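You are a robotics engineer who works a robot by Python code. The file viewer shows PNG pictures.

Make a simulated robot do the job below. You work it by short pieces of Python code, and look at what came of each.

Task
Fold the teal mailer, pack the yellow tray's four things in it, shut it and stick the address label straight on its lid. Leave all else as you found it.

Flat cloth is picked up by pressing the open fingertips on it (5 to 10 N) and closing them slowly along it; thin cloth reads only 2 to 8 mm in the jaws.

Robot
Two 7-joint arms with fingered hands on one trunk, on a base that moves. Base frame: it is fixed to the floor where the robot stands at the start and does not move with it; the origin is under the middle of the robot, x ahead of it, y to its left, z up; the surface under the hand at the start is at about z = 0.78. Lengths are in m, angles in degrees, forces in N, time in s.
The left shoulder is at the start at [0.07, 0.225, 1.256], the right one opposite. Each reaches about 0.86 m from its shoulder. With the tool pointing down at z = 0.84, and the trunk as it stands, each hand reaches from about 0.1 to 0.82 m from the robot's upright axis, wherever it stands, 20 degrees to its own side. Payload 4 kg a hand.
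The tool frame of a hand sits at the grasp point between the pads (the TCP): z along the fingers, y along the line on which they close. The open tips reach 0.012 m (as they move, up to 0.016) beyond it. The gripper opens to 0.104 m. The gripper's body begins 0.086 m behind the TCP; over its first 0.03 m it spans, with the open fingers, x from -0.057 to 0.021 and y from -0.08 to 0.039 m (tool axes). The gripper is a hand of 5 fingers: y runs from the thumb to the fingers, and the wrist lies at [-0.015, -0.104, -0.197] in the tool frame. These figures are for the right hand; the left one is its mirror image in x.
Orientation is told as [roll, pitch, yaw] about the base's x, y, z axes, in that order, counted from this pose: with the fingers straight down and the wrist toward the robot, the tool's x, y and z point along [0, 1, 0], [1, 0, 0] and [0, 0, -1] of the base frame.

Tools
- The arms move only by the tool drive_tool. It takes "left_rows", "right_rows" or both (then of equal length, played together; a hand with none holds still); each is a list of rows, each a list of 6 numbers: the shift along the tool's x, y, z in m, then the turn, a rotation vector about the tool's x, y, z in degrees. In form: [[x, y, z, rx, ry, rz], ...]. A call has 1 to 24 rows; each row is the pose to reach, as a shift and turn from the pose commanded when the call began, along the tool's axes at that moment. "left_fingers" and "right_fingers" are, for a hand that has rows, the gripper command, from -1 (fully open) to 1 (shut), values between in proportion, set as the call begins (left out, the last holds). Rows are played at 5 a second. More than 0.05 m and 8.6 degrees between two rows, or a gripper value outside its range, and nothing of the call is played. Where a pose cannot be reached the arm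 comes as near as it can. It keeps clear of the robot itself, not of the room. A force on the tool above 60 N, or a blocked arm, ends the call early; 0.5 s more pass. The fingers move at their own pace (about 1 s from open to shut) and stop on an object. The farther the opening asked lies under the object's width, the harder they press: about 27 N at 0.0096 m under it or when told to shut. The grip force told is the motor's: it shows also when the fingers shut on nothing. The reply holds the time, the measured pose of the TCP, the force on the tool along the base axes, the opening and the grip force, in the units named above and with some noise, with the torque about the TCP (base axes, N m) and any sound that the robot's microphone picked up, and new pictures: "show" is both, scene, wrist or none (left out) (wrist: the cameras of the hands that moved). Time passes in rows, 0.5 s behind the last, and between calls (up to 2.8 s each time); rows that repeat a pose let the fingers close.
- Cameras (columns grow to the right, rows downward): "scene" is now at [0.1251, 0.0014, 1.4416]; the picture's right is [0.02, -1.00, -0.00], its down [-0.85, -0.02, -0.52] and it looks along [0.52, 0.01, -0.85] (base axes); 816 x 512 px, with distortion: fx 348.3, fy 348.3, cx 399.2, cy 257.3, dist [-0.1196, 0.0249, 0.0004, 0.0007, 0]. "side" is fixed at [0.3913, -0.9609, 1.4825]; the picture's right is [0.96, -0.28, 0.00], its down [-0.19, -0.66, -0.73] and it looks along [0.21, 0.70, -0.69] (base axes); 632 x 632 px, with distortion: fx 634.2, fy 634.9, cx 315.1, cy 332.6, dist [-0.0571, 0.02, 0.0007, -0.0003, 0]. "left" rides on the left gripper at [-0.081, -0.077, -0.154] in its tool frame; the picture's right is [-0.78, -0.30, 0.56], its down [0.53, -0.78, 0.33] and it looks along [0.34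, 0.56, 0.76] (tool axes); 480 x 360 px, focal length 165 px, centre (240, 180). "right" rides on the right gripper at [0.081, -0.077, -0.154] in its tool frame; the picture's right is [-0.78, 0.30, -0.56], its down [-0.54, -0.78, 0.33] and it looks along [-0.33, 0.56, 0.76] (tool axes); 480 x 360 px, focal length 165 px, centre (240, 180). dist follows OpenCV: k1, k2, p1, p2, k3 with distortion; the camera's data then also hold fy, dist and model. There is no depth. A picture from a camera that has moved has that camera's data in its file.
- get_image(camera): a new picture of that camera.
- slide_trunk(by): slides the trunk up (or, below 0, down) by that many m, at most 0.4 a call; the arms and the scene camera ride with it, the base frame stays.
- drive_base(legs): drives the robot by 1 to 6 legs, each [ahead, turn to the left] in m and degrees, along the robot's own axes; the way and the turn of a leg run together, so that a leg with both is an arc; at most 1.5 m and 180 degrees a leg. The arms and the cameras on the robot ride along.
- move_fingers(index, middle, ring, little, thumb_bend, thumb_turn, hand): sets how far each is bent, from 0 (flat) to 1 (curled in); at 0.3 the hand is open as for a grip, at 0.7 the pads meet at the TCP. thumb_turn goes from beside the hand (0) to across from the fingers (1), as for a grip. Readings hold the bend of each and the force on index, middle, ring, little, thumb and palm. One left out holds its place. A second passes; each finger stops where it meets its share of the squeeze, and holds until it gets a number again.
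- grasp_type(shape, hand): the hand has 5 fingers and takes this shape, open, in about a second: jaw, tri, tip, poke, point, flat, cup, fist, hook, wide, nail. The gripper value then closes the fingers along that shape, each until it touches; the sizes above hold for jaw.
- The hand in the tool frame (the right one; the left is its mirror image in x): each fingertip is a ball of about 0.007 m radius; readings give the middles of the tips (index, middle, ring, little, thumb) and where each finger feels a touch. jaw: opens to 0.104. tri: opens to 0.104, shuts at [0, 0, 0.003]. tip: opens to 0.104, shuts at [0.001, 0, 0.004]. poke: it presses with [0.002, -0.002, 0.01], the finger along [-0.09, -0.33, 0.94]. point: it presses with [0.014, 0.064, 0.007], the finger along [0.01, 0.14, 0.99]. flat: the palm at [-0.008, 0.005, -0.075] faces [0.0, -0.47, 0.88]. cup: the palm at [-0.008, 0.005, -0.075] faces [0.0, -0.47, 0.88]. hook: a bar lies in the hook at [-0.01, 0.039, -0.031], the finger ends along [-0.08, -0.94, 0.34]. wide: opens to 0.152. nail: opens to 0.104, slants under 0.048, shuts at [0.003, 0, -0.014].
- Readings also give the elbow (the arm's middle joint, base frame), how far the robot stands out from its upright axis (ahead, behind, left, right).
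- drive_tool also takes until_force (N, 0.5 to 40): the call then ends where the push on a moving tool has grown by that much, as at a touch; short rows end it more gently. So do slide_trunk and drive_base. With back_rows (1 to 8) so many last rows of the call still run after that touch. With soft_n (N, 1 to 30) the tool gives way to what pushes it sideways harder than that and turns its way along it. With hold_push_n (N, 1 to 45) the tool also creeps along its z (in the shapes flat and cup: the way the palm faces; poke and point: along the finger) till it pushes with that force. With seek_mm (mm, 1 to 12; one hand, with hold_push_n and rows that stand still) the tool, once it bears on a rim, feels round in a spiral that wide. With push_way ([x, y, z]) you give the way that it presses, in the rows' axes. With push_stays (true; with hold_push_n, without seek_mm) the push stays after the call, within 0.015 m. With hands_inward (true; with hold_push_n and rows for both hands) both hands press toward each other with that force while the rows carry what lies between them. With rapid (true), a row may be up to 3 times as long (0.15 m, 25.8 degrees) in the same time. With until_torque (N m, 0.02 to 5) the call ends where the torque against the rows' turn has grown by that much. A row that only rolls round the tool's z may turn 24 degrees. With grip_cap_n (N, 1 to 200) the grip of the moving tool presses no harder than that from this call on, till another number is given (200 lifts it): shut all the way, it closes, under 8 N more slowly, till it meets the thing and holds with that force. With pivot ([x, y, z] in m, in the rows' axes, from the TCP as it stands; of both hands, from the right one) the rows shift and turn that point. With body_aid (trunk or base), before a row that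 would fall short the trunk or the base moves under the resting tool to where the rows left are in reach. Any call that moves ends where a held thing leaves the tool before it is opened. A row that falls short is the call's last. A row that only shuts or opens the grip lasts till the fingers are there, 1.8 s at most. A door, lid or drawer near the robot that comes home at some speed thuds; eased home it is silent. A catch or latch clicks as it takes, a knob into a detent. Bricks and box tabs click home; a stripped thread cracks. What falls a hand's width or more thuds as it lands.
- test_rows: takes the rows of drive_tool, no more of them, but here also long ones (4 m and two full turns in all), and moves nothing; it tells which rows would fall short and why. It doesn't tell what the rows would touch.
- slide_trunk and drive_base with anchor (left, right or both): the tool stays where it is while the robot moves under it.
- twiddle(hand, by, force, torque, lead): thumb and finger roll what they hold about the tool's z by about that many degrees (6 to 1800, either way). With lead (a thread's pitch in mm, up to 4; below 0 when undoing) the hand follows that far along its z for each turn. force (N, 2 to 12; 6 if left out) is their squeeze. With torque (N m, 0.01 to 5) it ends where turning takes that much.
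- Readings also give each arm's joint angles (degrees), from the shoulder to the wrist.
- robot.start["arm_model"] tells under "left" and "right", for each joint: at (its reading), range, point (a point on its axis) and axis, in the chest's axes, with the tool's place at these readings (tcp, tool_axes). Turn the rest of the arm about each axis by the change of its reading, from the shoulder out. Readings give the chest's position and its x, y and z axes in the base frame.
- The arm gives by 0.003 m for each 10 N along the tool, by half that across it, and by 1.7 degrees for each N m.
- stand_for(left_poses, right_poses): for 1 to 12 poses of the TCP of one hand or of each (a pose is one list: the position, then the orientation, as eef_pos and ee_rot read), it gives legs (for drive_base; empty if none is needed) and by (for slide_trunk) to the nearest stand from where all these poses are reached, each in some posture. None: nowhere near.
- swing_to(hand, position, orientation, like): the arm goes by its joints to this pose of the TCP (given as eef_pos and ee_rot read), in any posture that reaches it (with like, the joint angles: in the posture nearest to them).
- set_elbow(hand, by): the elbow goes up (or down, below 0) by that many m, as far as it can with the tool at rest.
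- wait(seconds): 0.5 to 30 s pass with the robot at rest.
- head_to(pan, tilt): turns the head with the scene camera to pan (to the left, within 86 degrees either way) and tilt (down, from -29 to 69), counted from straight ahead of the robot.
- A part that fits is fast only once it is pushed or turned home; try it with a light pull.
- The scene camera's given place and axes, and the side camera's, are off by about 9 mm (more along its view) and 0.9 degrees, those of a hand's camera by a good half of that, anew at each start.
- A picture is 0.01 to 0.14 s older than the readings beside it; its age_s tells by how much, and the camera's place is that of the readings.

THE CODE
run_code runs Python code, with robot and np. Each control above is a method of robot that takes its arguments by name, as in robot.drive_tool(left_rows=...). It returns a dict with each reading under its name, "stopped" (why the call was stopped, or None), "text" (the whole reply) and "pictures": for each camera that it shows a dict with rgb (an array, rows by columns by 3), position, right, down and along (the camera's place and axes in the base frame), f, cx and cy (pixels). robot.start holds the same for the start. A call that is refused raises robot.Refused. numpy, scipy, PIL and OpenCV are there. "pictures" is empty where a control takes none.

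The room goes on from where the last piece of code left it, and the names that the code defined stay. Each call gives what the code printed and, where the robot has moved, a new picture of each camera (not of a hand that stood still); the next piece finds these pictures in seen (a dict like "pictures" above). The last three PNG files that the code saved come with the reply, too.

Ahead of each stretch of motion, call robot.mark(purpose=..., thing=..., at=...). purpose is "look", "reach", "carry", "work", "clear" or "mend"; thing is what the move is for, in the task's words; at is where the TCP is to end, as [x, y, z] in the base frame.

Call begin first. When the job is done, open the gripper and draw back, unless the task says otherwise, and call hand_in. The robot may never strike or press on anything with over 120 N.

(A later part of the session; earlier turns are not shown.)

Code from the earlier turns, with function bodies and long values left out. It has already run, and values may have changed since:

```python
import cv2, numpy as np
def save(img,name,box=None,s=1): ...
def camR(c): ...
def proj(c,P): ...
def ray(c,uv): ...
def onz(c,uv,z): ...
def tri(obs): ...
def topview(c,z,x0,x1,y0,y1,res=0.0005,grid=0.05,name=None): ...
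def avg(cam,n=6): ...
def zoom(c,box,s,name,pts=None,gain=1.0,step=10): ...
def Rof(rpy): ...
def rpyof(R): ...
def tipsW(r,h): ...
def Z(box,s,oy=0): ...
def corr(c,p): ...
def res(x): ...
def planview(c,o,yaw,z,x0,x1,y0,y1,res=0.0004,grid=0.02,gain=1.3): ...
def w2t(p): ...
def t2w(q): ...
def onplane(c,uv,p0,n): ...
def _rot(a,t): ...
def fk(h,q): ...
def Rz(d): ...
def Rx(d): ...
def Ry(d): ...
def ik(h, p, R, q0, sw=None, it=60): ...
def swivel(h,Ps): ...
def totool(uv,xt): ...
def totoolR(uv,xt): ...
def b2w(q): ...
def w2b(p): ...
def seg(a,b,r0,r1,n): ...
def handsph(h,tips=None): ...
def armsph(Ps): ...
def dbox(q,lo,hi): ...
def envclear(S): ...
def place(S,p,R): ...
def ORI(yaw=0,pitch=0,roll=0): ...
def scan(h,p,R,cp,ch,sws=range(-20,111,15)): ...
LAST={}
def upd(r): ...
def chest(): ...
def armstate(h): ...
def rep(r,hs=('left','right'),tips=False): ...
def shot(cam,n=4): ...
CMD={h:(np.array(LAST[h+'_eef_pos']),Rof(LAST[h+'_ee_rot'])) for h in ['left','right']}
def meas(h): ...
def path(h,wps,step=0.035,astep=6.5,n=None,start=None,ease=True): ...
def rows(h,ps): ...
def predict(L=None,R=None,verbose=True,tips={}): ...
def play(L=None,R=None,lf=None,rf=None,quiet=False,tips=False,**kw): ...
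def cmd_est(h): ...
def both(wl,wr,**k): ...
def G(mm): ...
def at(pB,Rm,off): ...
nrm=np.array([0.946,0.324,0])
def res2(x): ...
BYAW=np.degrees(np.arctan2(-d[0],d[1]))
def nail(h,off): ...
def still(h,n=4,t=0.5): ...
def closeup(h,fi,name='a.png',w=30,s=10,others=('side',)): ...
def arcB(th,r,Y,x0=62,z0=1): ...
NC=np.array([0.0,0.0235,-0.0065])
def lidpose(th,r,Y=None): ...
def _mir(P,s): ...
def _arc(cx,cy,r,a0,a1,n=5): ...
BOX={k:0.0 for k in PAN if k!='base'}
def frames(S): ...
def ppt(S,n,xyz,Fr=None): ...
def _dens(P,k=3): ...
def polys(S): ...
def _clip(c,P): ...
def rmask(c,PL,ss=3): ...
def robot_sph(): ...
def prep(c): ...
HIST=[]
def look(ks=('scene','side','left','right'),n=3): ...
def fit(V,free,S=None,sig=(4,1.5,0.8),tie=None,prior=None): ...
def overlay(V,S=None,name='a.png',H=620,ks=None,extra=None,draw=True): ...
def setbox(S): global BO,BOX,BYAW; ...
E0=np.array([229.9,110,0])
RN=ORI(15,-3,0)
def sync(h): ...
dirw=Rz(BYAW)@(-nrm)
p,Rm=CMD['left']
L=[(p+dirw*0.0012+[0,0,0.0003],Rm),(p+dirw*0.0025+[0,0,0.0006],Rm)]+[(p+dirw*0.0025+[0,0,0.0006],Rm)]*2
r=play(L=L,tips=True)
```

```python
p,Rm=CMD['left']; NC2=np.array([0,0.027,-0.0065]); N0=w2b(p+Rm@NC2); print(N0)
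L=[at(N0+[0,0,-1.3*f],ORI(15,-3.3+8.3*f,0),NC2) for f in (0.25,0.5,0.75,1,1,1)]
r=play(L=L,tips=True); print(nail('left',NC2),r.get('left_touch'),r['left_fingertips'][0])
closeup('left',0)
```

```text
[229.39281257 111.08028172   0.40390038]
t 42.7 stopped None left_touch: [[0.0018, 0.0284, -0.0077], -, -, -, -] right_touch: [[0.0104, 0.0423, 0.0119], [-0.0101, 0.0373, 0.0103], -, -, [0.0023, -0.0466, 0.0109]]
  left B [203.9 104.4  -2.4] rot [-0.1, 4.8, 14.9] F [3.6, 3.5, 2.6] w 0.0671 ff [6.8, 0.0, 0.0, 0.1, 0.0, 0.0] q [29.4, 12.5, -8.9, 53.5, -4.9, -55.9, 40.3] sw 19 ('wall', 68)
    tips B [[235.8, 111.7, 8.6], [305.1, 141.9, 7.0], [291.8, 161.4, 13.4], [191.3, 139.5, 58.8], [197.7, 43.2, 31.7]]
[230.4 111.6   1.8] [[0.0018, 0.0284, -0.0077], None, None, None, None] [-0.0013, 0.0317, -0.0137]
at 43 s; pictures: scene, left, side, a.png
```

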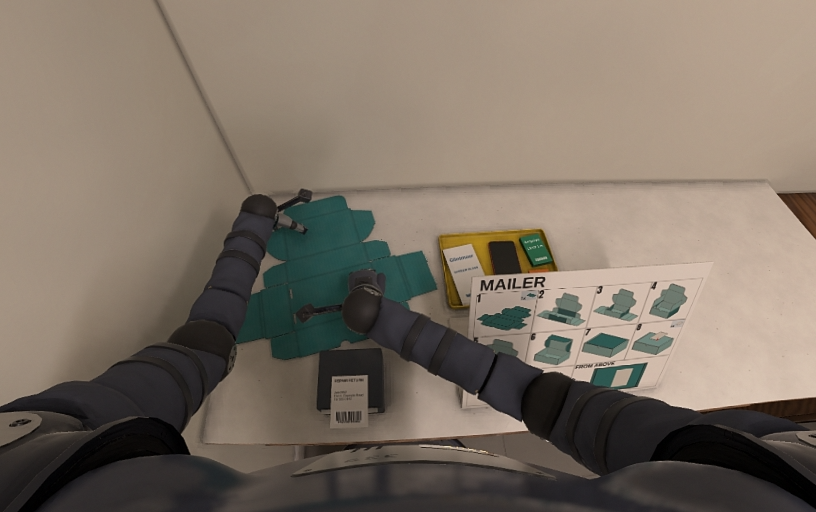

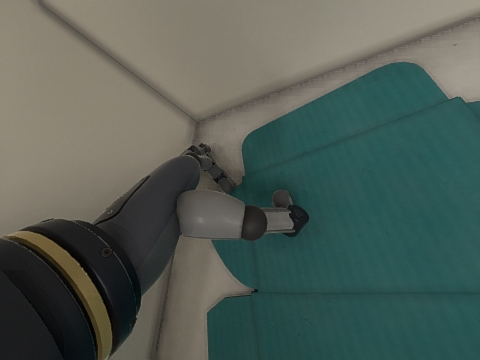

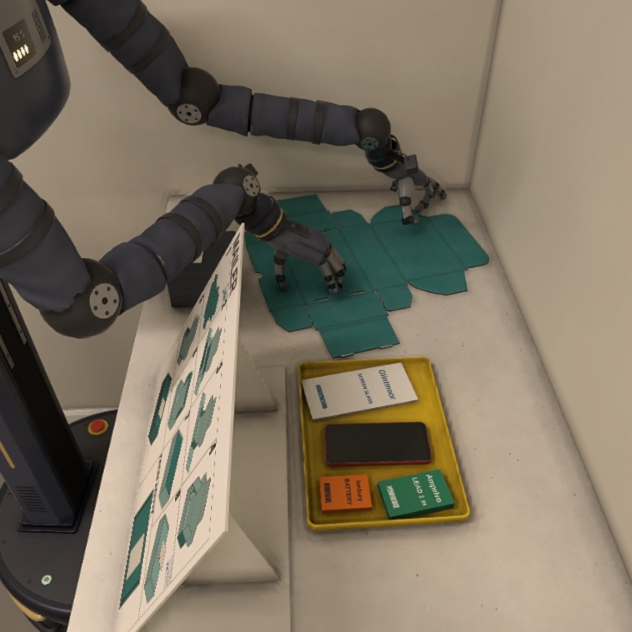

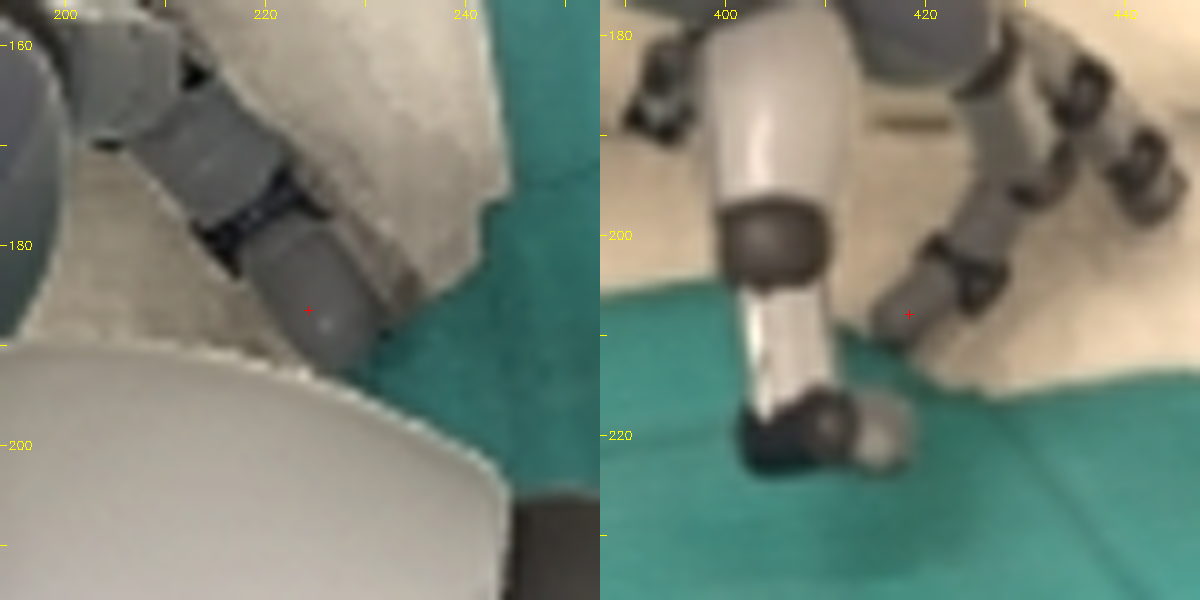

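```python
p,Rm=CMD['left']; N0=w2b(p+Rm@NC2); print(N0); rl=N0[0]-124.5
L=[at(arcB(th,rl,N0[1],x0=124.5,z0=N0[2]),ORI(15,5+pp,0),NC2) for th,pp in [(1,0.5),(2.5,1.5),(5,2.5),(8,3),(11,3),(14,3),(16,3),(17,3)]]
r=play(L=L,tips=True); print(nail('left',NC2),r.get('left_touch'),r['left_fingertips'][0])
```

```text
[229.39281257 111.08028172  -0.89609962]
t 44.6 stopped None left_touch: [[-0.003, 0.0302, -0.0058], -, -, -, -] right_touch: [[0.0103, 0.0408, 0.0121], [-0.0097, 0.0379, 0.0108], -, -, [0.0036, -0.0463, 0.0106]]
  left B [198.6 102.9  26.1] rot [-0.2, 7.8, 14.6] F [5.0, 2.0, -0.2] w 0.0682 ff [5.3, 0.0, 0.0, 0.0, 0.0, 0.0] q [29.4, 13.6, -7.8, 59.6, -1.2, -64.0, 36.8] sw 18 ('wall', 61)
    tips B [[231.1, 110.1, 34.9], [300.3, 140.0, 29.9], [287.4, 159.6, 36.6], [189.2, 138.9, 87.3], [193.9, 42.2, 61.4]]
[225.3 110.   28.9] [[-0.003, 0.0302, -0.0058], None, None, None, None] [-0.0014, 0.0317, -0.0132]
at 45 s; pictures: scene, left, side
```

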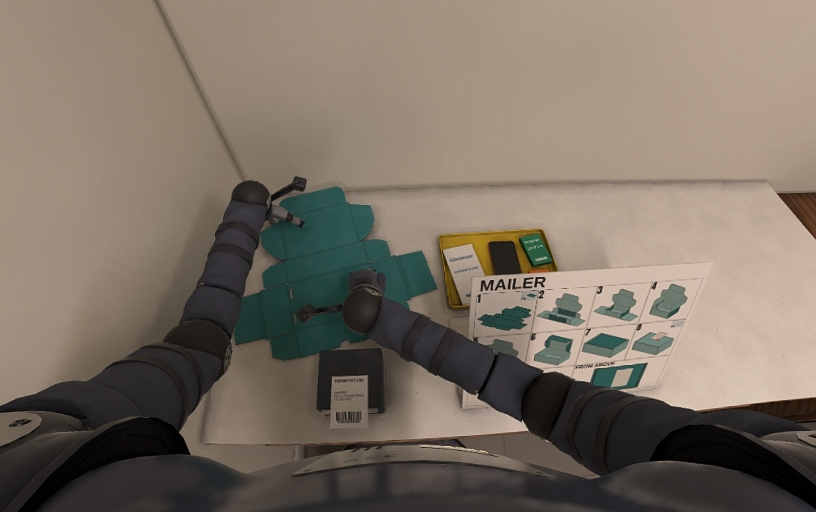

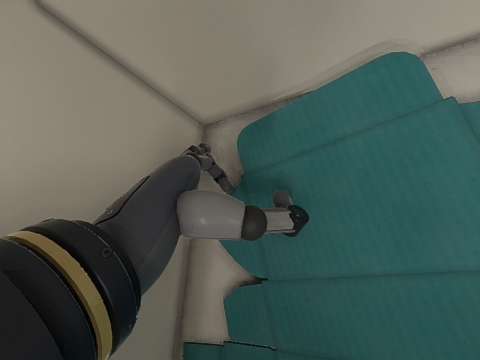

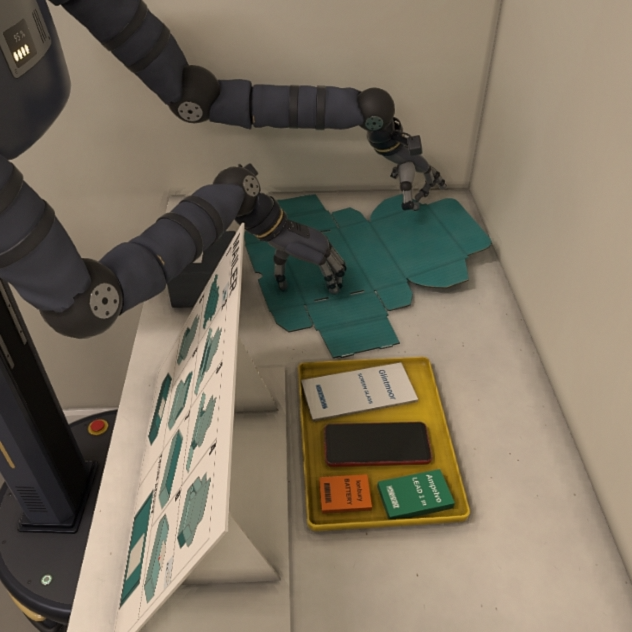

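```python
V=look(); S=fit(V,['B','lid','fL','tuck'],S=dict(BOX,B=7,lid=5),sig=(3,1))
r=robot.move_fingers(hand='left',middle=0.64,ring=0.62); upd(r); print(r['time'],r['left_fingertips'][:3],r['left_bend'],r['left_finger forces'])
for i in range(6):
    b0=r['left_bend'][1]
    r=robot.wait(seconds=0.6); upd(r); print(r['time'],r['left_fingertips'][:3],r['left_bend'],r['left_finger forces'],r.get('left_touch'),r['left_contact_force'])
    if abs(r['left_bend'][1]-b0)<0.012: break
closeup('left',1)
```

```text
fit {'B': 7.9, 'lid': 2.8, 'fL': -2.0, 'tuck': -1.5} sd [0.1 0.1 1.2 0.3] rms 0.110
45.9 [[-0.0014, 0.0317, -0.0132], [0.0141, 0.0567, 0.0069], [0.031, 0.0485, 0.0039]] [0.58, 0.31, 0.37, 0.96, 0.43, 0.42] [5.2, 0.1, 0.0, 0.0, 0.1, 0.0]
46.5 [[-0.0008, 0.0306, -0.0128], [0.0121, 0.027, 0.0072], [0.0282, 0.0244, 0.0021]] [0.6, 0.53, 0.56, 0.96, 0.43, 0.42] [5.0, 0.1, 3.2, 0.0, 0.0, 0.1] [[-0.0036, 0.0292, -0.0064], None, [0.0284, 0.0249, -0.006], None, None] [7.2, 3.8, 0.5]
47.1 [[-0.0007, 0.03, -0.015], [0.0113, 0.0154, 0.0036], [0.0273, 0.0121, -0.0026]] [0.62, 0.64, 0.69, 0.96, 0.43, 0.42] [5.0, 4.2, 2.3, 0.0, 0.1, 0.1] [[-0.003, 0.0281, -0.0081], [0.0077, 0.0329, -0.015], [0.0264, 0.0193, -0.0144], None, None] [6.6, 2.9, 0.2]
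47.7 [[-0.001, 0.0315, -0.0141], [0.0115, 0.016, 0.0037], [0.0284, 0.0208, 0.0015]] [0.61, 0.63, 0.6, 0.96, 0.43, 0.42] [5.8, 7.4, 0.0, 0.1, 0.1, 0.0] [[-0.0029, 0.029, -0.0085], [0.0087, 0.0312, -0.0124], None, None, None] [6.8, 4.8, -0.7]
at 48 s; pictures: scene, side, a.png
```

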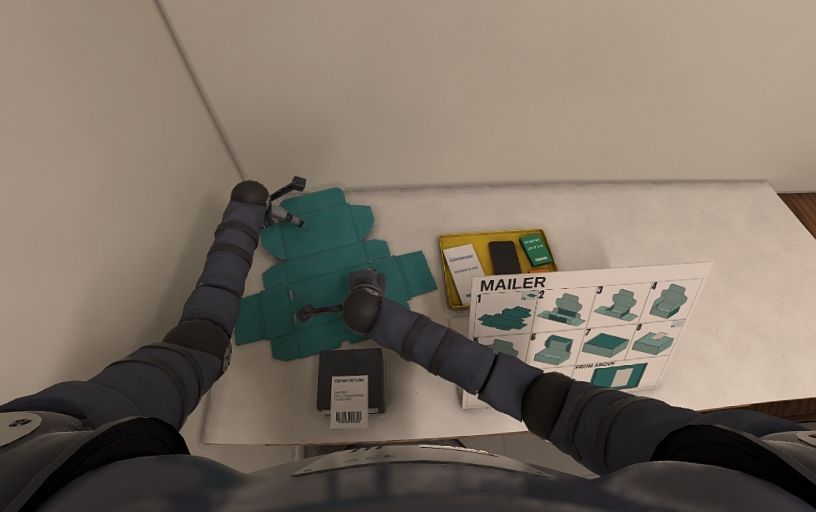

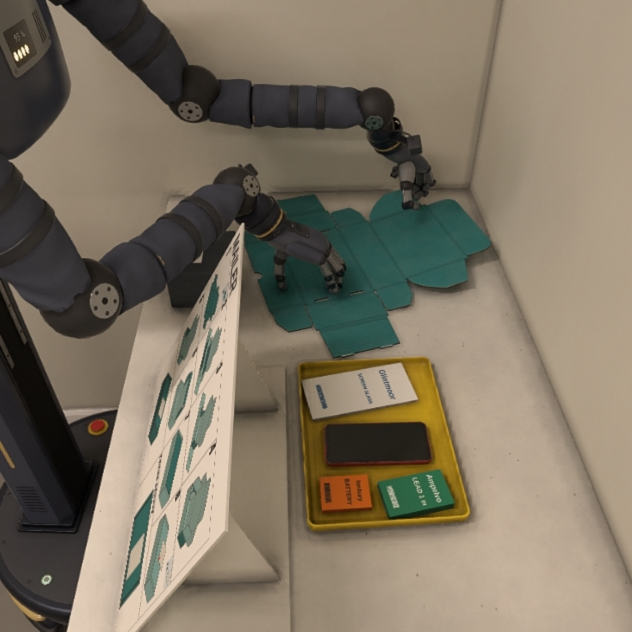

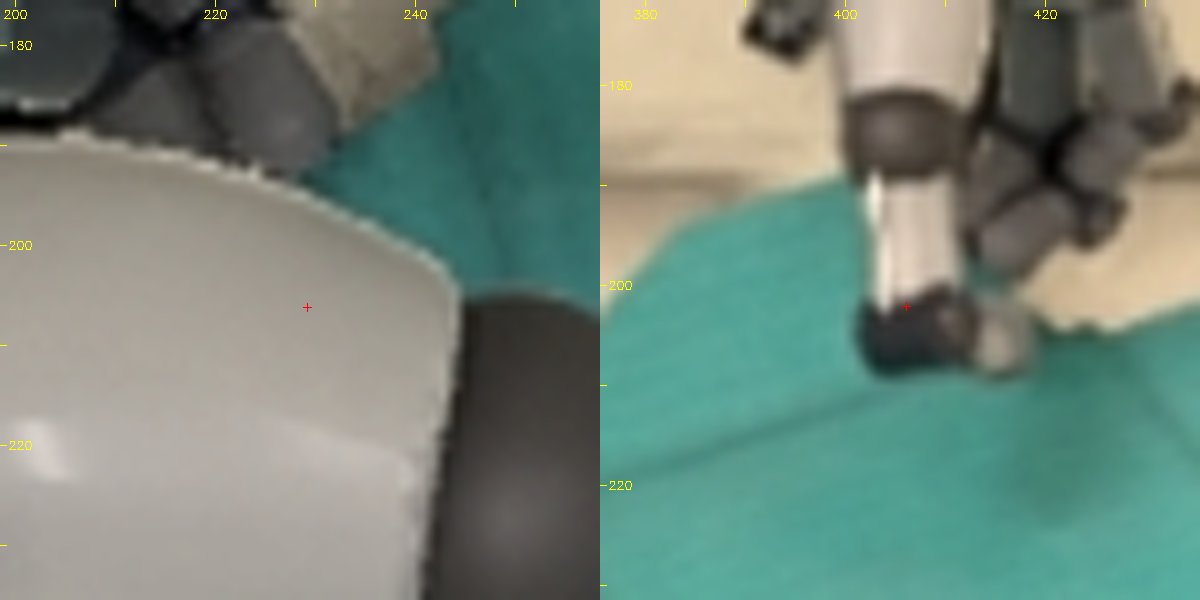

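```python
MT=np.array([0.0115,0.0155,0.0037])
p,Rm=CMD['left']; M0=w2b(p+Rm@MT); rc=np.hypot(M0[0]-61.5,M0[2]-1.5); thc=np.degrees(np.arctan2(M0[2]-1.5,M0[0]-61.5)); print(M0,rc,thc)
def hookpose(th,r=None):
    f=np.clip((th-thc)/(110-thc),0,1.3)
    rr=(rc+2*min(1,(th-thc)/10)-4*np.clip((th-35)/50,0,1)) if r is None else r
    return at(arcB(th,rr,M0[1],x0=61.5,z0=1.5),ORI(15-10*f,8-18*f,0),MT)
r=robot.move_fingers(hand='left',thumb_turn=1.0); upd(r)
L=[hookpose(t) for t in [thc+1,thc+3,thc+7,20,26,32,38,44,50,54,57,57,57,57]]
predict(L=L)
r=play(L=L,tips=True); print(r.get('left_touch'),r['left_fingertips'])
V=look(); S=fit(V,['x','y','yaw','B','lid','fL','tuck'],S=dict(BOX,B=57,lid=4)); overlay(V,S,ks=['scene','side'])
```

```text
[209.46183812 118.87356539  21.27134717] 149.27696309118832 7.6110417742072745
 pred left n 14 err 0.0000 q [ 14.  18.  -7.  99.  -3. -80.  36.] sw [18, 18, 19, 20, 21, 21, 21] 21 {'wall': 32, 'back': 86, 'board': 306, 'disp': 176}
 pred hand-hand 82
t 52.3 stopped None left_touch: [-, [0.0096, 0.0088, 0.0012], -, -, -] right_touch: [[0.0097, 0.0415, 0.0114], [-0.0101, 0.039, 0.0112], -, -, [0.0029, -0.0469, 0.0109]]
  left B [130.1 104.6 129.5] rot [-0.3, -0.3, 9.7] F [1.2, 0.0, -0.2] w 0.0699 ff [0.0, 1.8, 0.0, 0.0, 0.1, 0.1] q [14.3, 17.5, -6.6, 98.8, -2.0, -80.1, 35.5] sw 21 ('wall', 34)
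    tips B [[157.4, 107.0, 143.9], [141.0, 118.4, 125.6], [142.9, 133.7, 128.9], [115.3, 139.9, 190.1], [120.5, 36.1, 171.5]]
[None, [0.0096, 0.0088, 0.0012], None, None, None] [[-0.0024, 0.0274, -0.0142], [0.0118, 0.0131, 0.0039], [0.0265, 0.0176, 0.0006], [0.037, -0.0082, -0.0608], [-0.066, -0.021, -0.0418]]
fit {'x': 665.7, 'y': -70.8, 'yaw': 0.2, 'B': 56.4, 'lid': 4.6, 'fL': 8.5, 'tuck': -2.9} sd [0.1 0.1 0.  0.1 0.1 0.8 0.4] rms 0.109
at 52 s; pictures: scene, left, side, a.png
```

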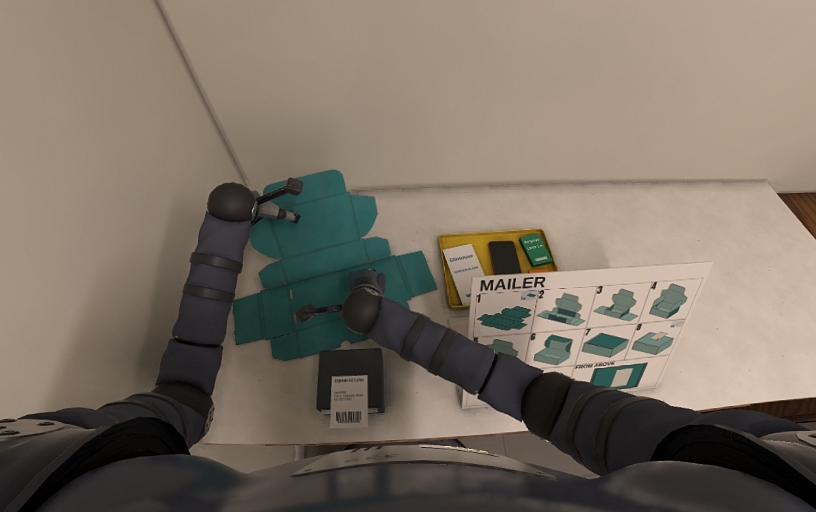

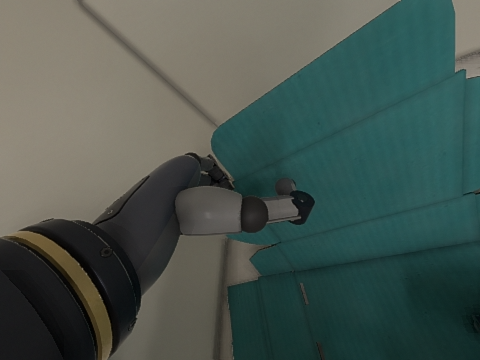

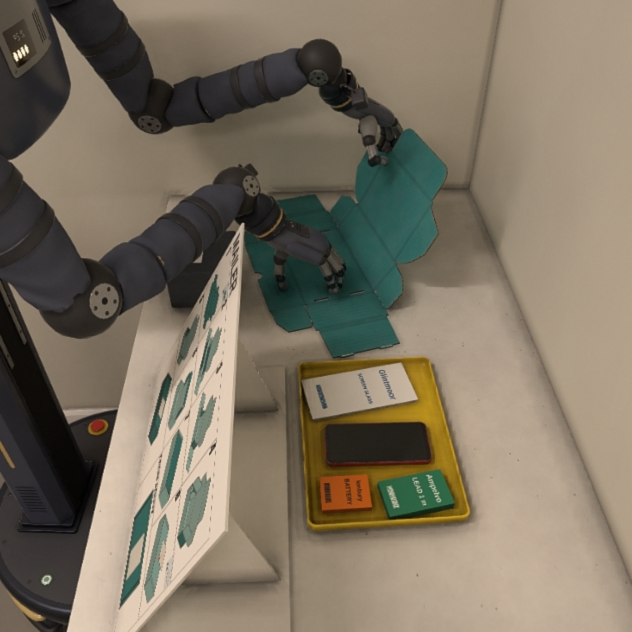

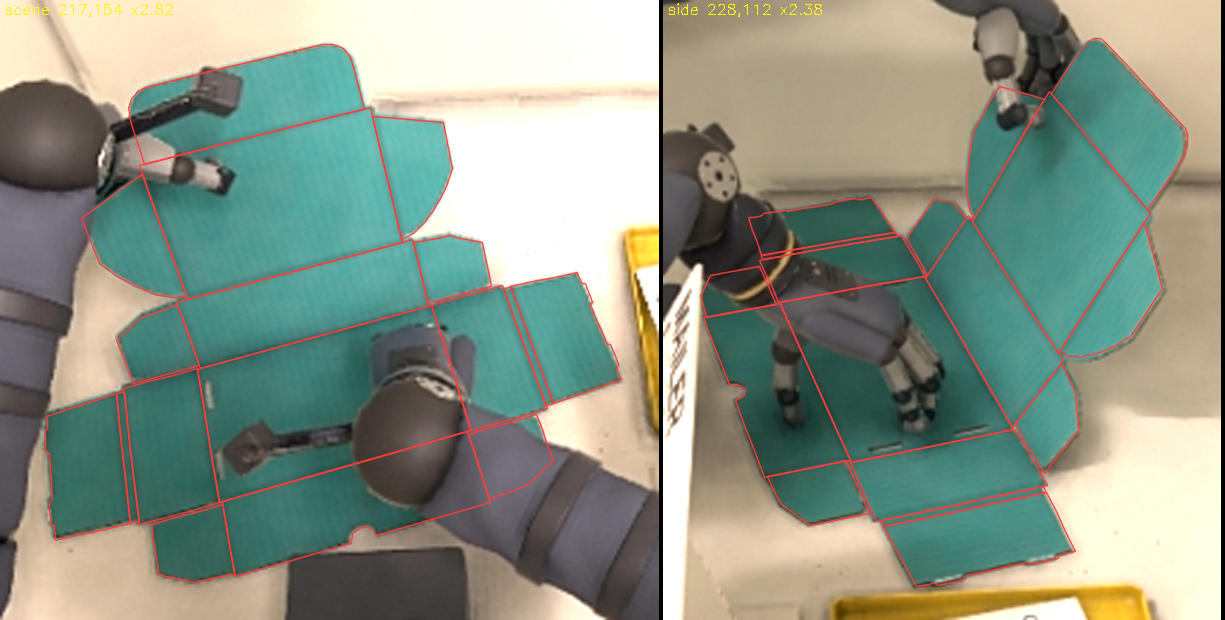

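```python
setbox(dict(S,tuck=0)); print(LAST['left_bend'],LAST['left_shape'])
r=robot.set_elbow(hand='left',by=-0.03); rep(r,['left']); print(r['left_bend'],r['left_fingertips'],r.get('left_touch'))
L=[hookpose(t) for t in range(62,121,6)]
predict(L=L);
```

```text
[0.64, 0.66, 0.62, 0.96, 0.43, 0.31] fingers
t 53.3 stopped None left_touch: [[0.0009, 0.0281, -0.0153], [0.0113, 0.0116, 0.0024], -, -, -] right_touch: [[0.0094, 0.0408, 0.0125], [-0.0098, 0.0378, 0.0107], -, -, [0.003, -0.0467, 0.0109]]
  left B [131.  103.3 129.6] rot [-0.2, -0.4, 9.7] F [0.8, 1.0, 0.1] w 0.0706 ff [1.0, 0.8, 0.2, 0.0, 0.1, 0.0] q [13.9, 12.9, -2.3, 98.9, -5.1, -79.8, 30.5] sw 15 ('wall', 58)
[0.64, 0.62, 0.62, 0.96, 0.43, 0.31] [[-0.0026, 0.0281, -0.0145], [0.0108, 0.0157, 0.0071], [0.0282, 0.0179, 0.0002], [0.037, -0.0082, -0.0608], [-0.066, -0.021, -0.0418]] [[0.0009, 0.0281, -0.0153], [0.0113, 0.0116, 0.0024], None, None, None]
 pred left n 10 err 0.0000 q [-17.  13.  -6. 129. -17. -70.  36.] sw [14, 15, 15, 15, 15] 14 {'wall': 49, 'back': 169, 'board': 222, 'disp': 130}
 pred hand-hand 36
at 53 s; pictures: scene, side
```

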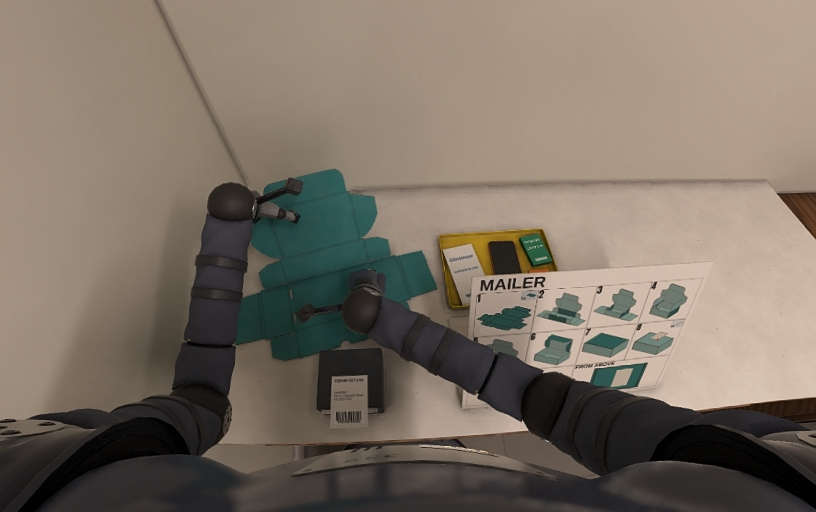

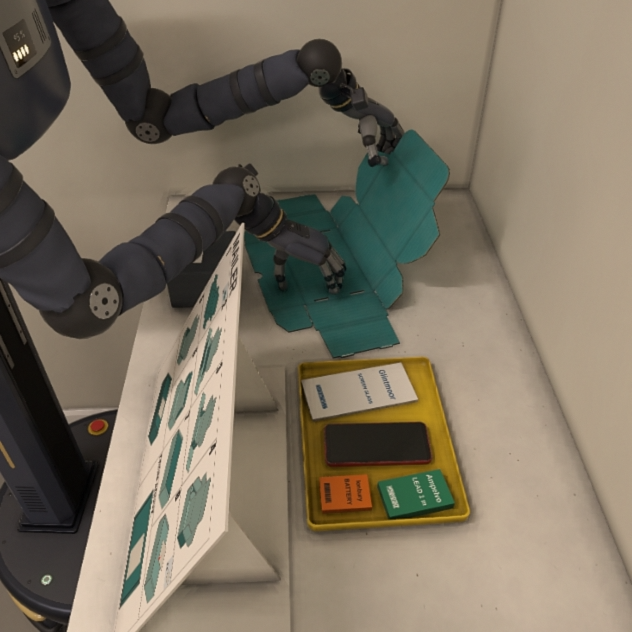

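```python
def hookpose(th,r=None):
    f=np.clip((th-57)/50,0,1.4)
    rr=(rc+0.3-4*np.clip((th-57)/30,0,1)) if r is None else r
    return at(arcB(th,rr,119,x0=61.5,z0=1.5),ORI(10-5*min(f,1),-0.5-15*f,0),MT)
L=[hookpose(t) for t in [60,65,71,77,83,89,95,99,102,102,102]]
predict(L=L)
r=play(L=L); print(r.get('left_touch'))
V=look(); S=fit(V,['x','y','yaw','B','lid','fL'],S=dict(BOX,B=101,lid=5,fL=8)); setbox(S)
L=[hookpose(t) for t in [99,94,88,83,80,80,80]]
r=play(L=L); print(r.get('left_touch'))
V=look(); S=fit(V,['x','y','yaw','B','lid','fL'],S=dict(BOX,B=85,lid=0,fL=2)); overlay(V,S,ks=['scene','side'])
```

```text
pred left n 11 err 0.0000 q [-13.  13.  -6. 125. -18. -69.  37.] sw [14, 15, 15, 15, 15, 15] 15 {'wall': 50, 'back': 164, 'board': 227, 'disp': 151}
 pred hand-hand 52
t 56.0 stopped None left_touch: [-, [0.0107, 0.0086, 0.0032], -, -, -] right_touch: [[0.01, 0.0413, 0.012], [-0.0099, 0.0377, 0.0113], -, -, [0.003, -0.0469, 0.0111]]
  left B [ 17.6 106.6 142.9] rot [-0.4, -13.6, 5.7] F [1.4, 0.8, -0.6] w 0.0707 ff [0.0, 1.1, 0.0, 0.1, 0.0, 0.1] q [-12.3, 12.2, -4.9, 125.2, -17.0, -69.1, 35.8] sw 15 ('wall', 53)
[None, [0.0107, 0.0086, 0.0032], None, None, None]
fit {'x': 664.8, 'y': -70.8, 'yaw': 0.4, 'B': 100.8, 'lid': 4.6, 'fL': 9.3} sd [0.1 0.2 0.  0.1 0.1 1. ] rms 0.094
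t 57.9 stopped None left_touch: [-, [0.0101, 0.0043, 0.0032], -, -, -] right_touch: [[0.0098, 0.0416, 0.0116], [-0.0107, 0.0379, 0.0116], -, -, [0.0027, -0.0469, 0.0111]]
  left B [ 73.8 105.4 147.4] rot [-0.3, -7.1, 7.8] F [2.1, 0.3, 0.2] w 0.0693 ff [0.0, 1.0, 0.1, 0.0, 0.0, 0.0] q [1.6, 12.2, -2.8, 115.5, -10.1, -78.4, 31.7] sw 15 ('wall', 57)
[None, [0.0101, 0.0043, 0.0032], None, None, None]
fit {'x': 665.1, 'y': -70.8, 'yaw': 0.2, 'B': 83.7, 'lid': 0.8, 'fL': 7.2} sd [0.1 0.1 0.  0.1 0.1 1. ] rms 0.089
at 58 s; pictures: scene, left, side, a.png
```

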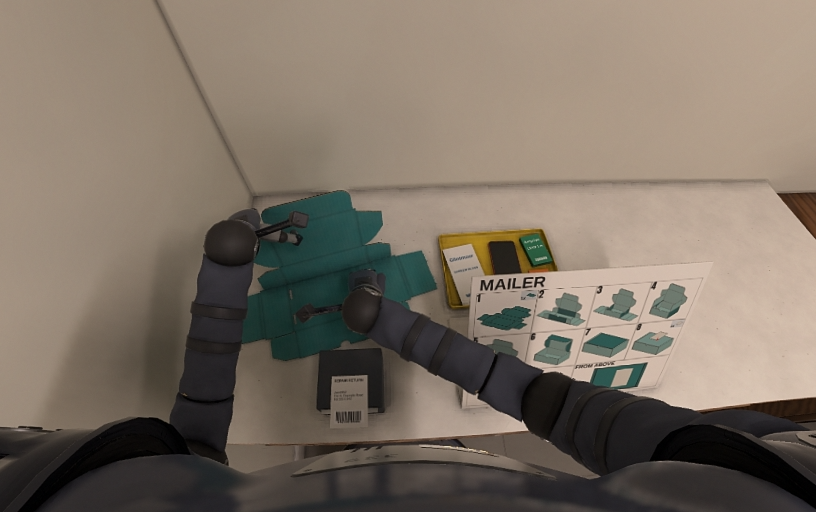

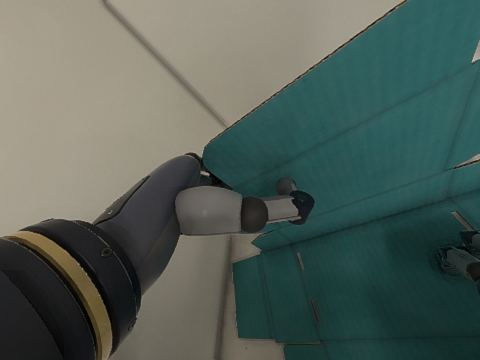

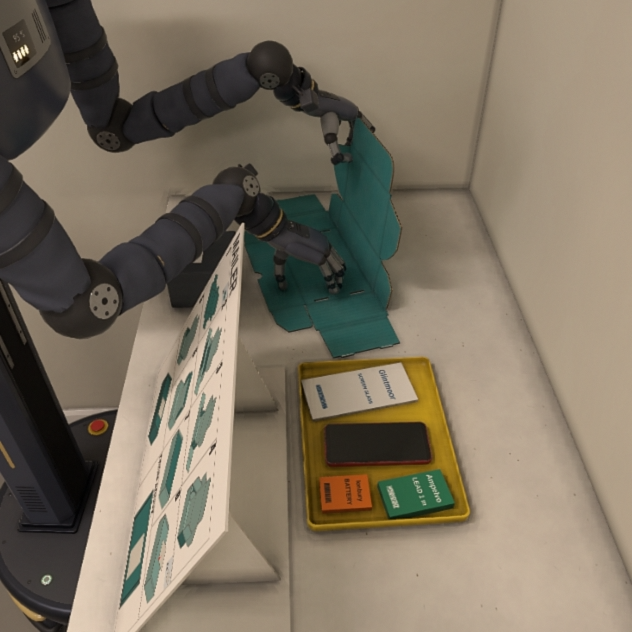

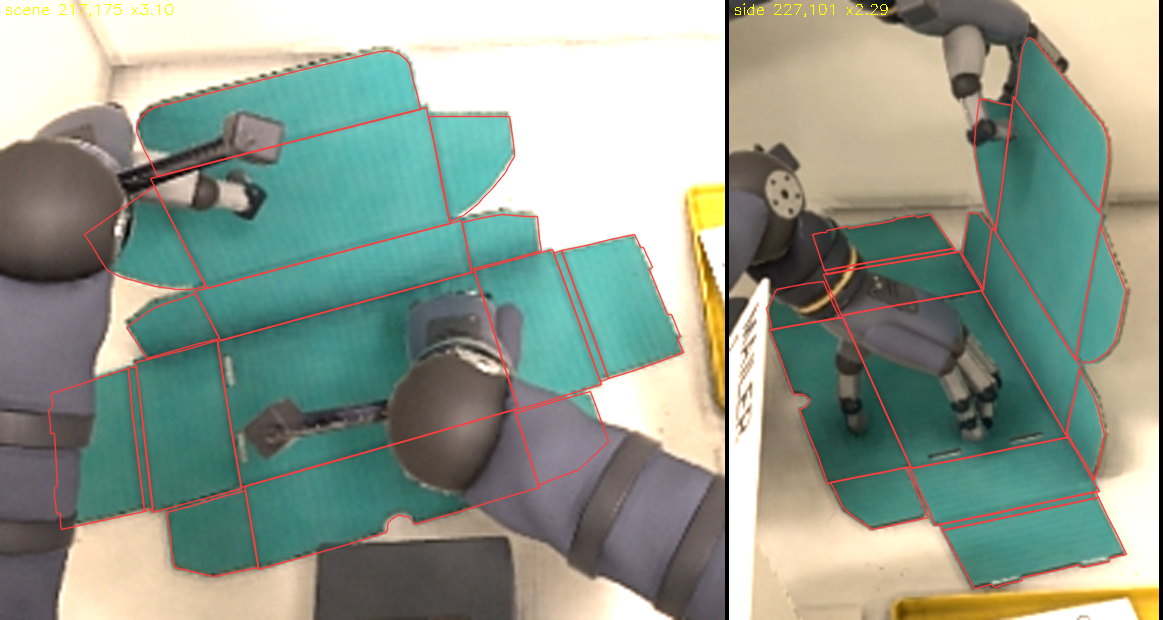

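```python
L=[hookpose(t) for t in [77,72,67,63,63,63]]
r=play(L=L); print(r.get('left_touch'))
V=look(); S=fit(V,['x','y','yaw','B','lid','fL'],S=dict(BOX,B=72,lid=0,fL=4)); overlay(V,S,ks=['scene','side'])
```

```text
t 59.7 stopped None left_touch: [-, [0.0112, 0.009, 0.0004], -, -, -] right_touch: [[0.0108, 0.0422, 0.0112], [-0.01, 0.038, 0.0107], -, -, [0.0027, -0.0473, 0.0112]]
  left B [115.3 105.3 138.1] rot [0.0, -2.2, 9.6] F [0.8, 0.8, -0.2] w 0.0693 ff [0.0, 0.7, 0.0, 0.0, 0.0, 0.1] q [10.6, 12.0, -1.7, 104.3, -6.9, -80.6, 30.1] sw 14 ('wall', 61)
[None, [0.0112, 0.009, 0.0004], None, None, None]
fit {'x': 665.9, 'y': -70.8, 'yaw': 0.4, 'B': 71.2, 'lid': -7.0, 'fL': 2.4} sd [0.1 0.1 0.  0.1 0.1 0.7] rms 0.116
at 60 s; pictures: scene, left, side, a.png
```

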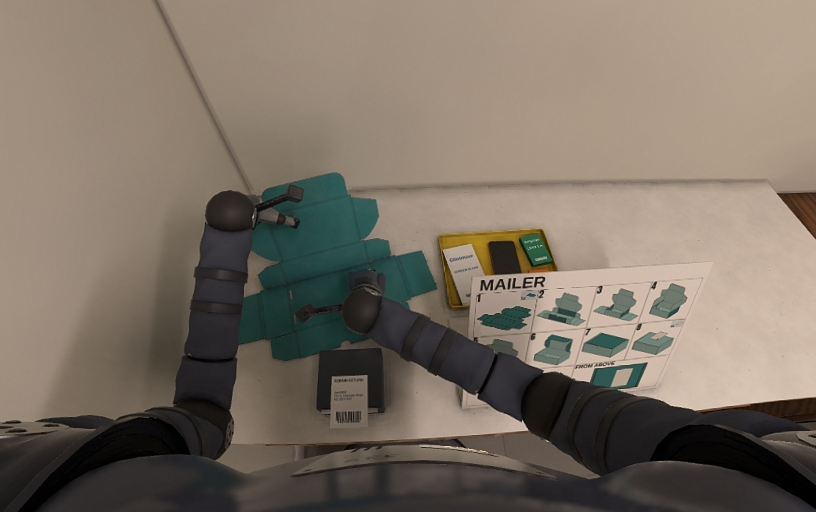

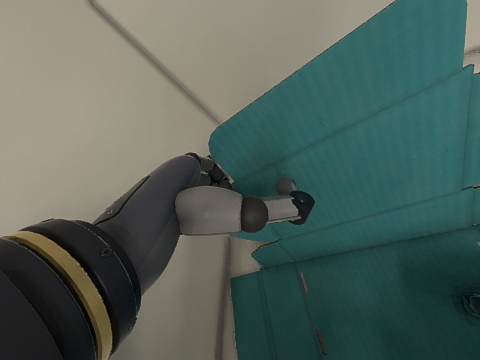

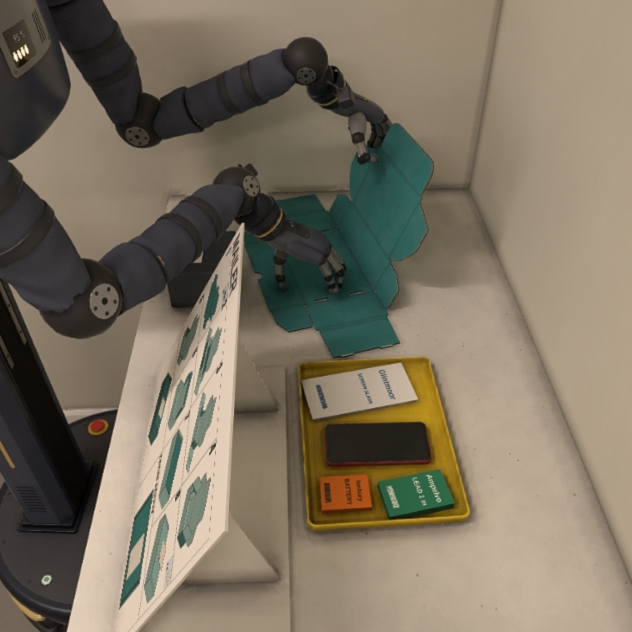

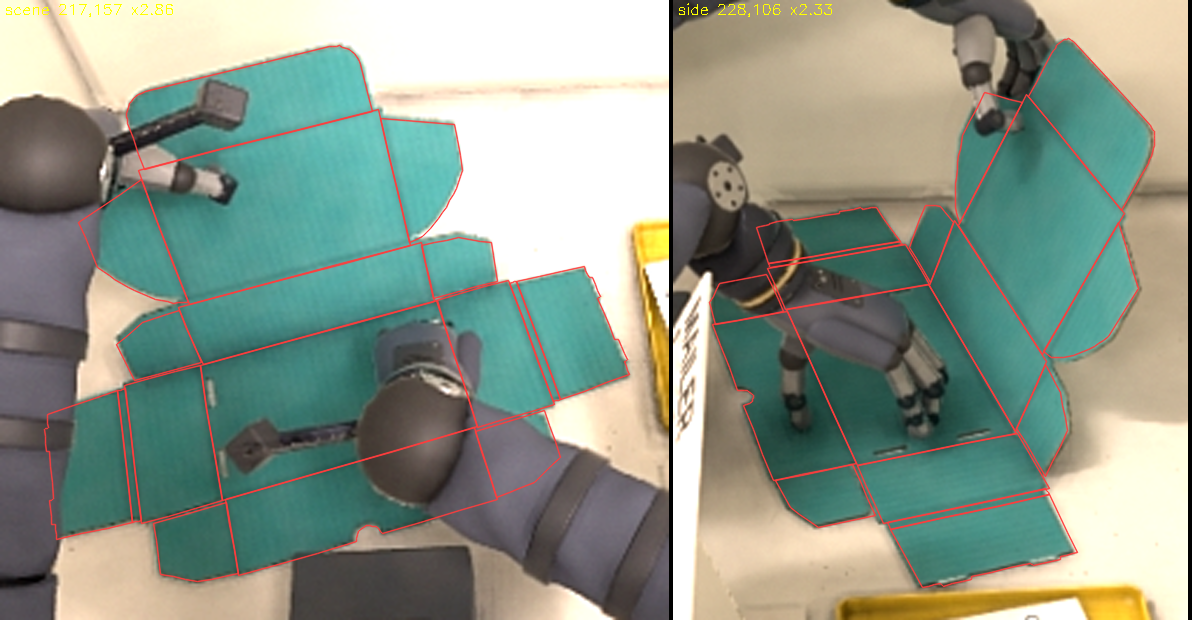

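```python
S=fit(V,['B','lid','fL','tuck'],S=dict(BOX,B=65,lid=0,fL=5),sig=(1.5,0.8,0.8))
def meanff(h,n=5):
    a=[];F=[]
    for i in range(n):
        r=robot.wait(seconds=0.5); upd(r); a.append(r[h+'_finger forces']); F.append(r[h+'_contact_force'])
    return np.round(np.mean(a,0),2),np.round(np.std(a,0),2),np.round(np.mean(F,0),2)
print(meanff('left',4))
for Vh,g in zip(HIST[-4:-1],[56,101,84]):
    fit(Vh,['B','lid','fL','tuck'],S=dict(BOX,B=g,lid=2,fL=6),sig=(1.5,0.8,0.8))
```

```text
fit {'B': 66.0, 'lid': 1.1, 'fL': 6.0, 'tuck': -5.6} sd [0.1 0.1 0.8 0.4] rms 0.100
(array([0.05, 0.48, 0.05, 0.1 , 0.02, 0.02]), array([0.05, 0.13, 0.09, 0.07, 0.04, 0.04]), array([ 0.15,  0.1 , -0.35]))
fit {'B': 56.2, 'lid': 4.7, 'fL': 7.0, 'tuck': -2.3} sd [0.1 0.1 0.8 0.4] rms 0.118
fit {'B': 100.1, 'lid': 6.2, 'fL': 10.5, 'tuck': -2.1} sd [0.1 0.1 1.  0.2] rms 0.091
fit {'B': 82.4, 'lid': 3.8, 'fL': 7.2, 'tuck': -4.7} sd [0.1 0.1 0.9 0.5] rms 0.088
at 62 s; pictures: scene, side
```

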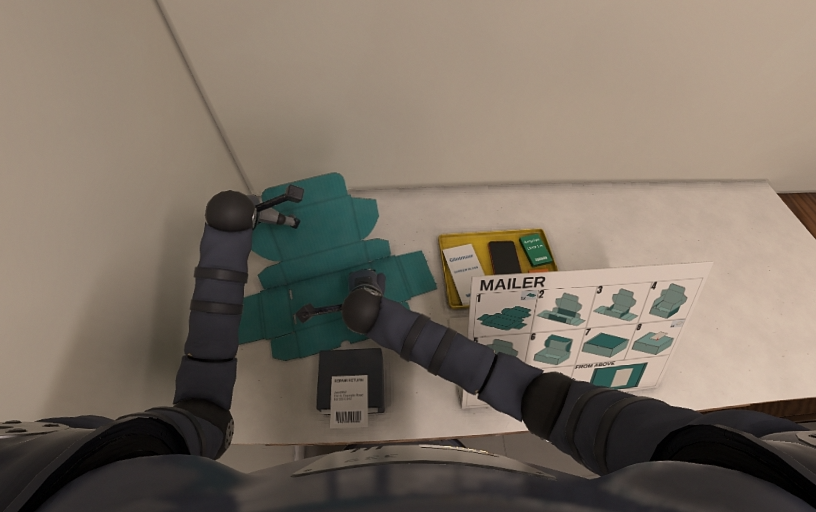

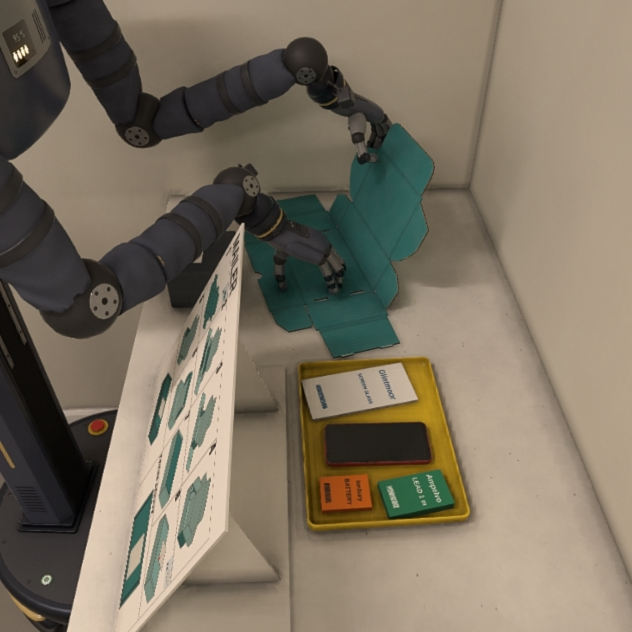

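```python
r=robot.grasp_type(shape='jaw',hand='left'); rep(r,['left'],True); print(r['left_bend'])
r=robot.wait(seconds=0.5); rep(r,['left'],True); print(r['left_bend'])
V=look(); S=fit(V,['B','lid','fL'],S=dict(BOX,B=52,lid=0,fL=3,tuck=-2),sig=(4,1.5,0.8,0.8)); overlay(V,S,ks=['scene','side'])
```

```text
t 62.6 stopped None left_touch: [[-0.0046, 0.0506, 0.0035], -, -, -, -] right_touch: [[0.0106, 0.0418, 0.0125], [-0.0095, 0.0376, 0.011], -, -, [0.003, -0.0469, 0.0115]]
  left B [115.1 105.1 138.1] rot [0.0, -2.2, 9.6] F [0.9, 0.6, -0.2] w 0.0965 ff [0.6, 0.0, 0.0, 0.1, 0.0, 0.1] q [10.6, 12.0, -1.7, 104.3, -6.9, -80.6, 30.1] sw 14 ('wall', 61)
    tips B [[172.6, 110.2, 137.4], [167.5, 125.3, 134.7], [166.9, 141.4, 138.9], [152.6, 157.4, 154.6], [58.9, 90.6, 133.3]]
[0.31, 0.33, 0.32, 0.43, 0.34, 0.94]
t 63.2 stopped None left_touch: [[-0.0086, 0.0511, 0.0038], -, -, -, -] right_touch: [[0.0101, 0.0423, 0.012], [-0.0095, 0.0371, 0.0106], -, -, [0.0044, -0.0467, 0.0114]]
  left B [115.2 105.4 138.4] rot [0.0, -2.2, 9.7] F [-0.1, 1.7, 0.3] w 0.1029 ff [0.4, 0.1, 0.0, 0.0, 0.0, 0.1] q [10.6, 12.0, -1.7, 104.4, -7.0, -80.6, 30.2] sw 14 ('wall', 61)
    tips B [[173.9, 108.8, 137.8], [171.0, 126.8, 136.7], [169.9, 142.6, 140.7], [164.0, 156.8, 159.5], [56.1, 95.3, 134.2]]
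[0.3, 0.3, 0.3, 0.32, 0.3, 0.97]
fit {'B': 52.3, 'lid': 0.7, 'fL': 5.4} sd [0.1 0.1 0.7] rms 0.093
at 63 s; pictures: scene, left, side, a.png
```

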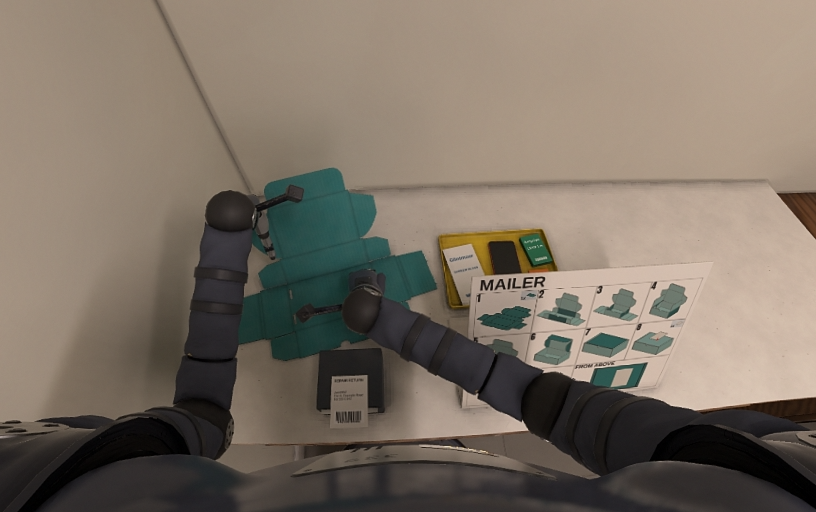

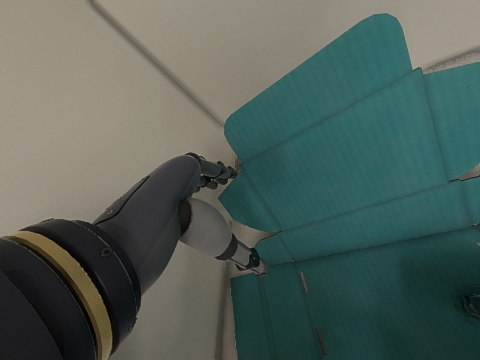

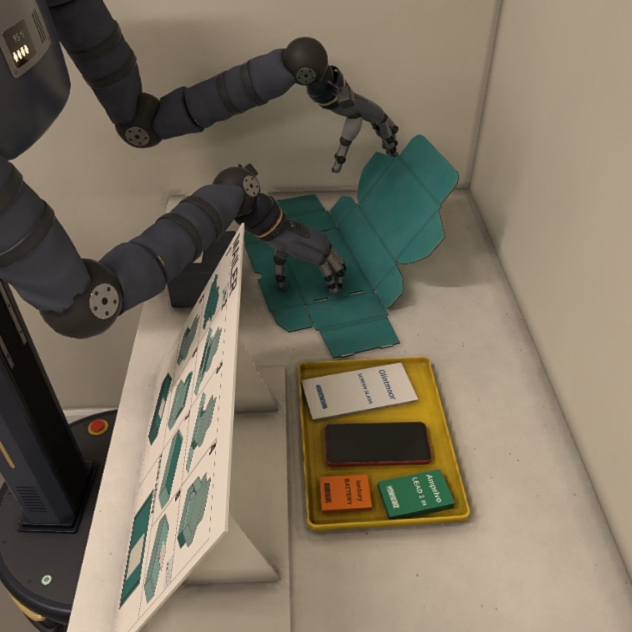

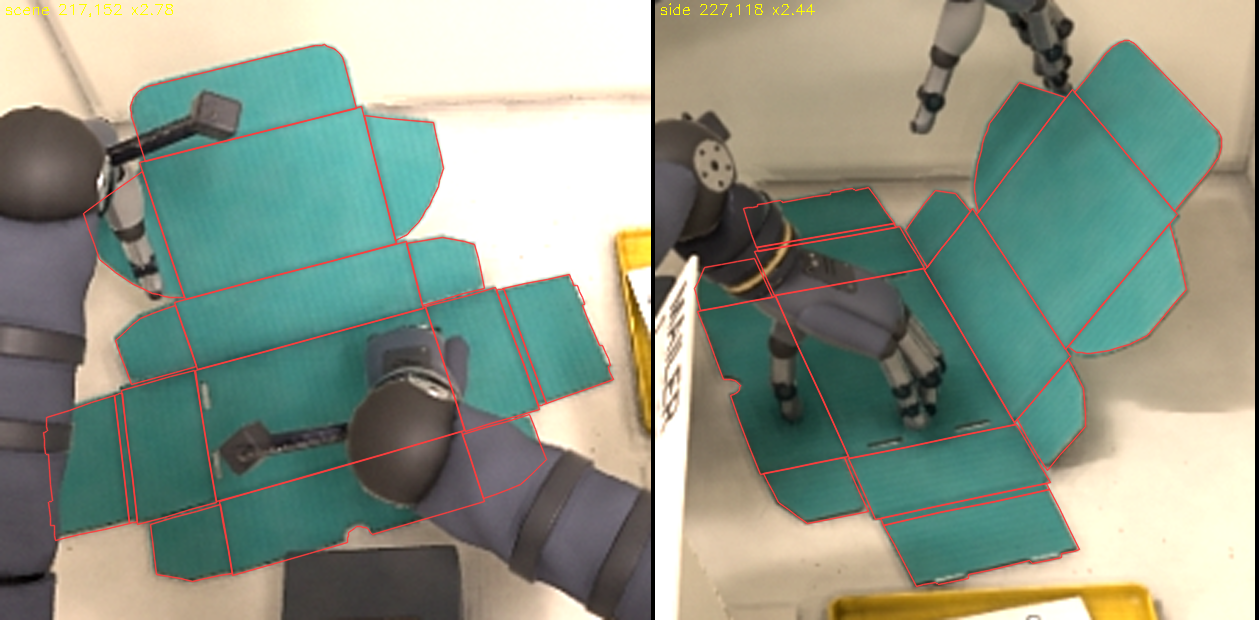

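```python
setbox(dict(S,tuck=-2))
from matplotlib.path import Path as MPath
```

```text
Traceback (most recent call last):
  File "code43", line 3, in <module>
    from matplotlib.path import Path as MPath
ModuleNotFoundError: No module named 'matplotlib'
at 63 s; pictures: none, as the robot has not moved
```

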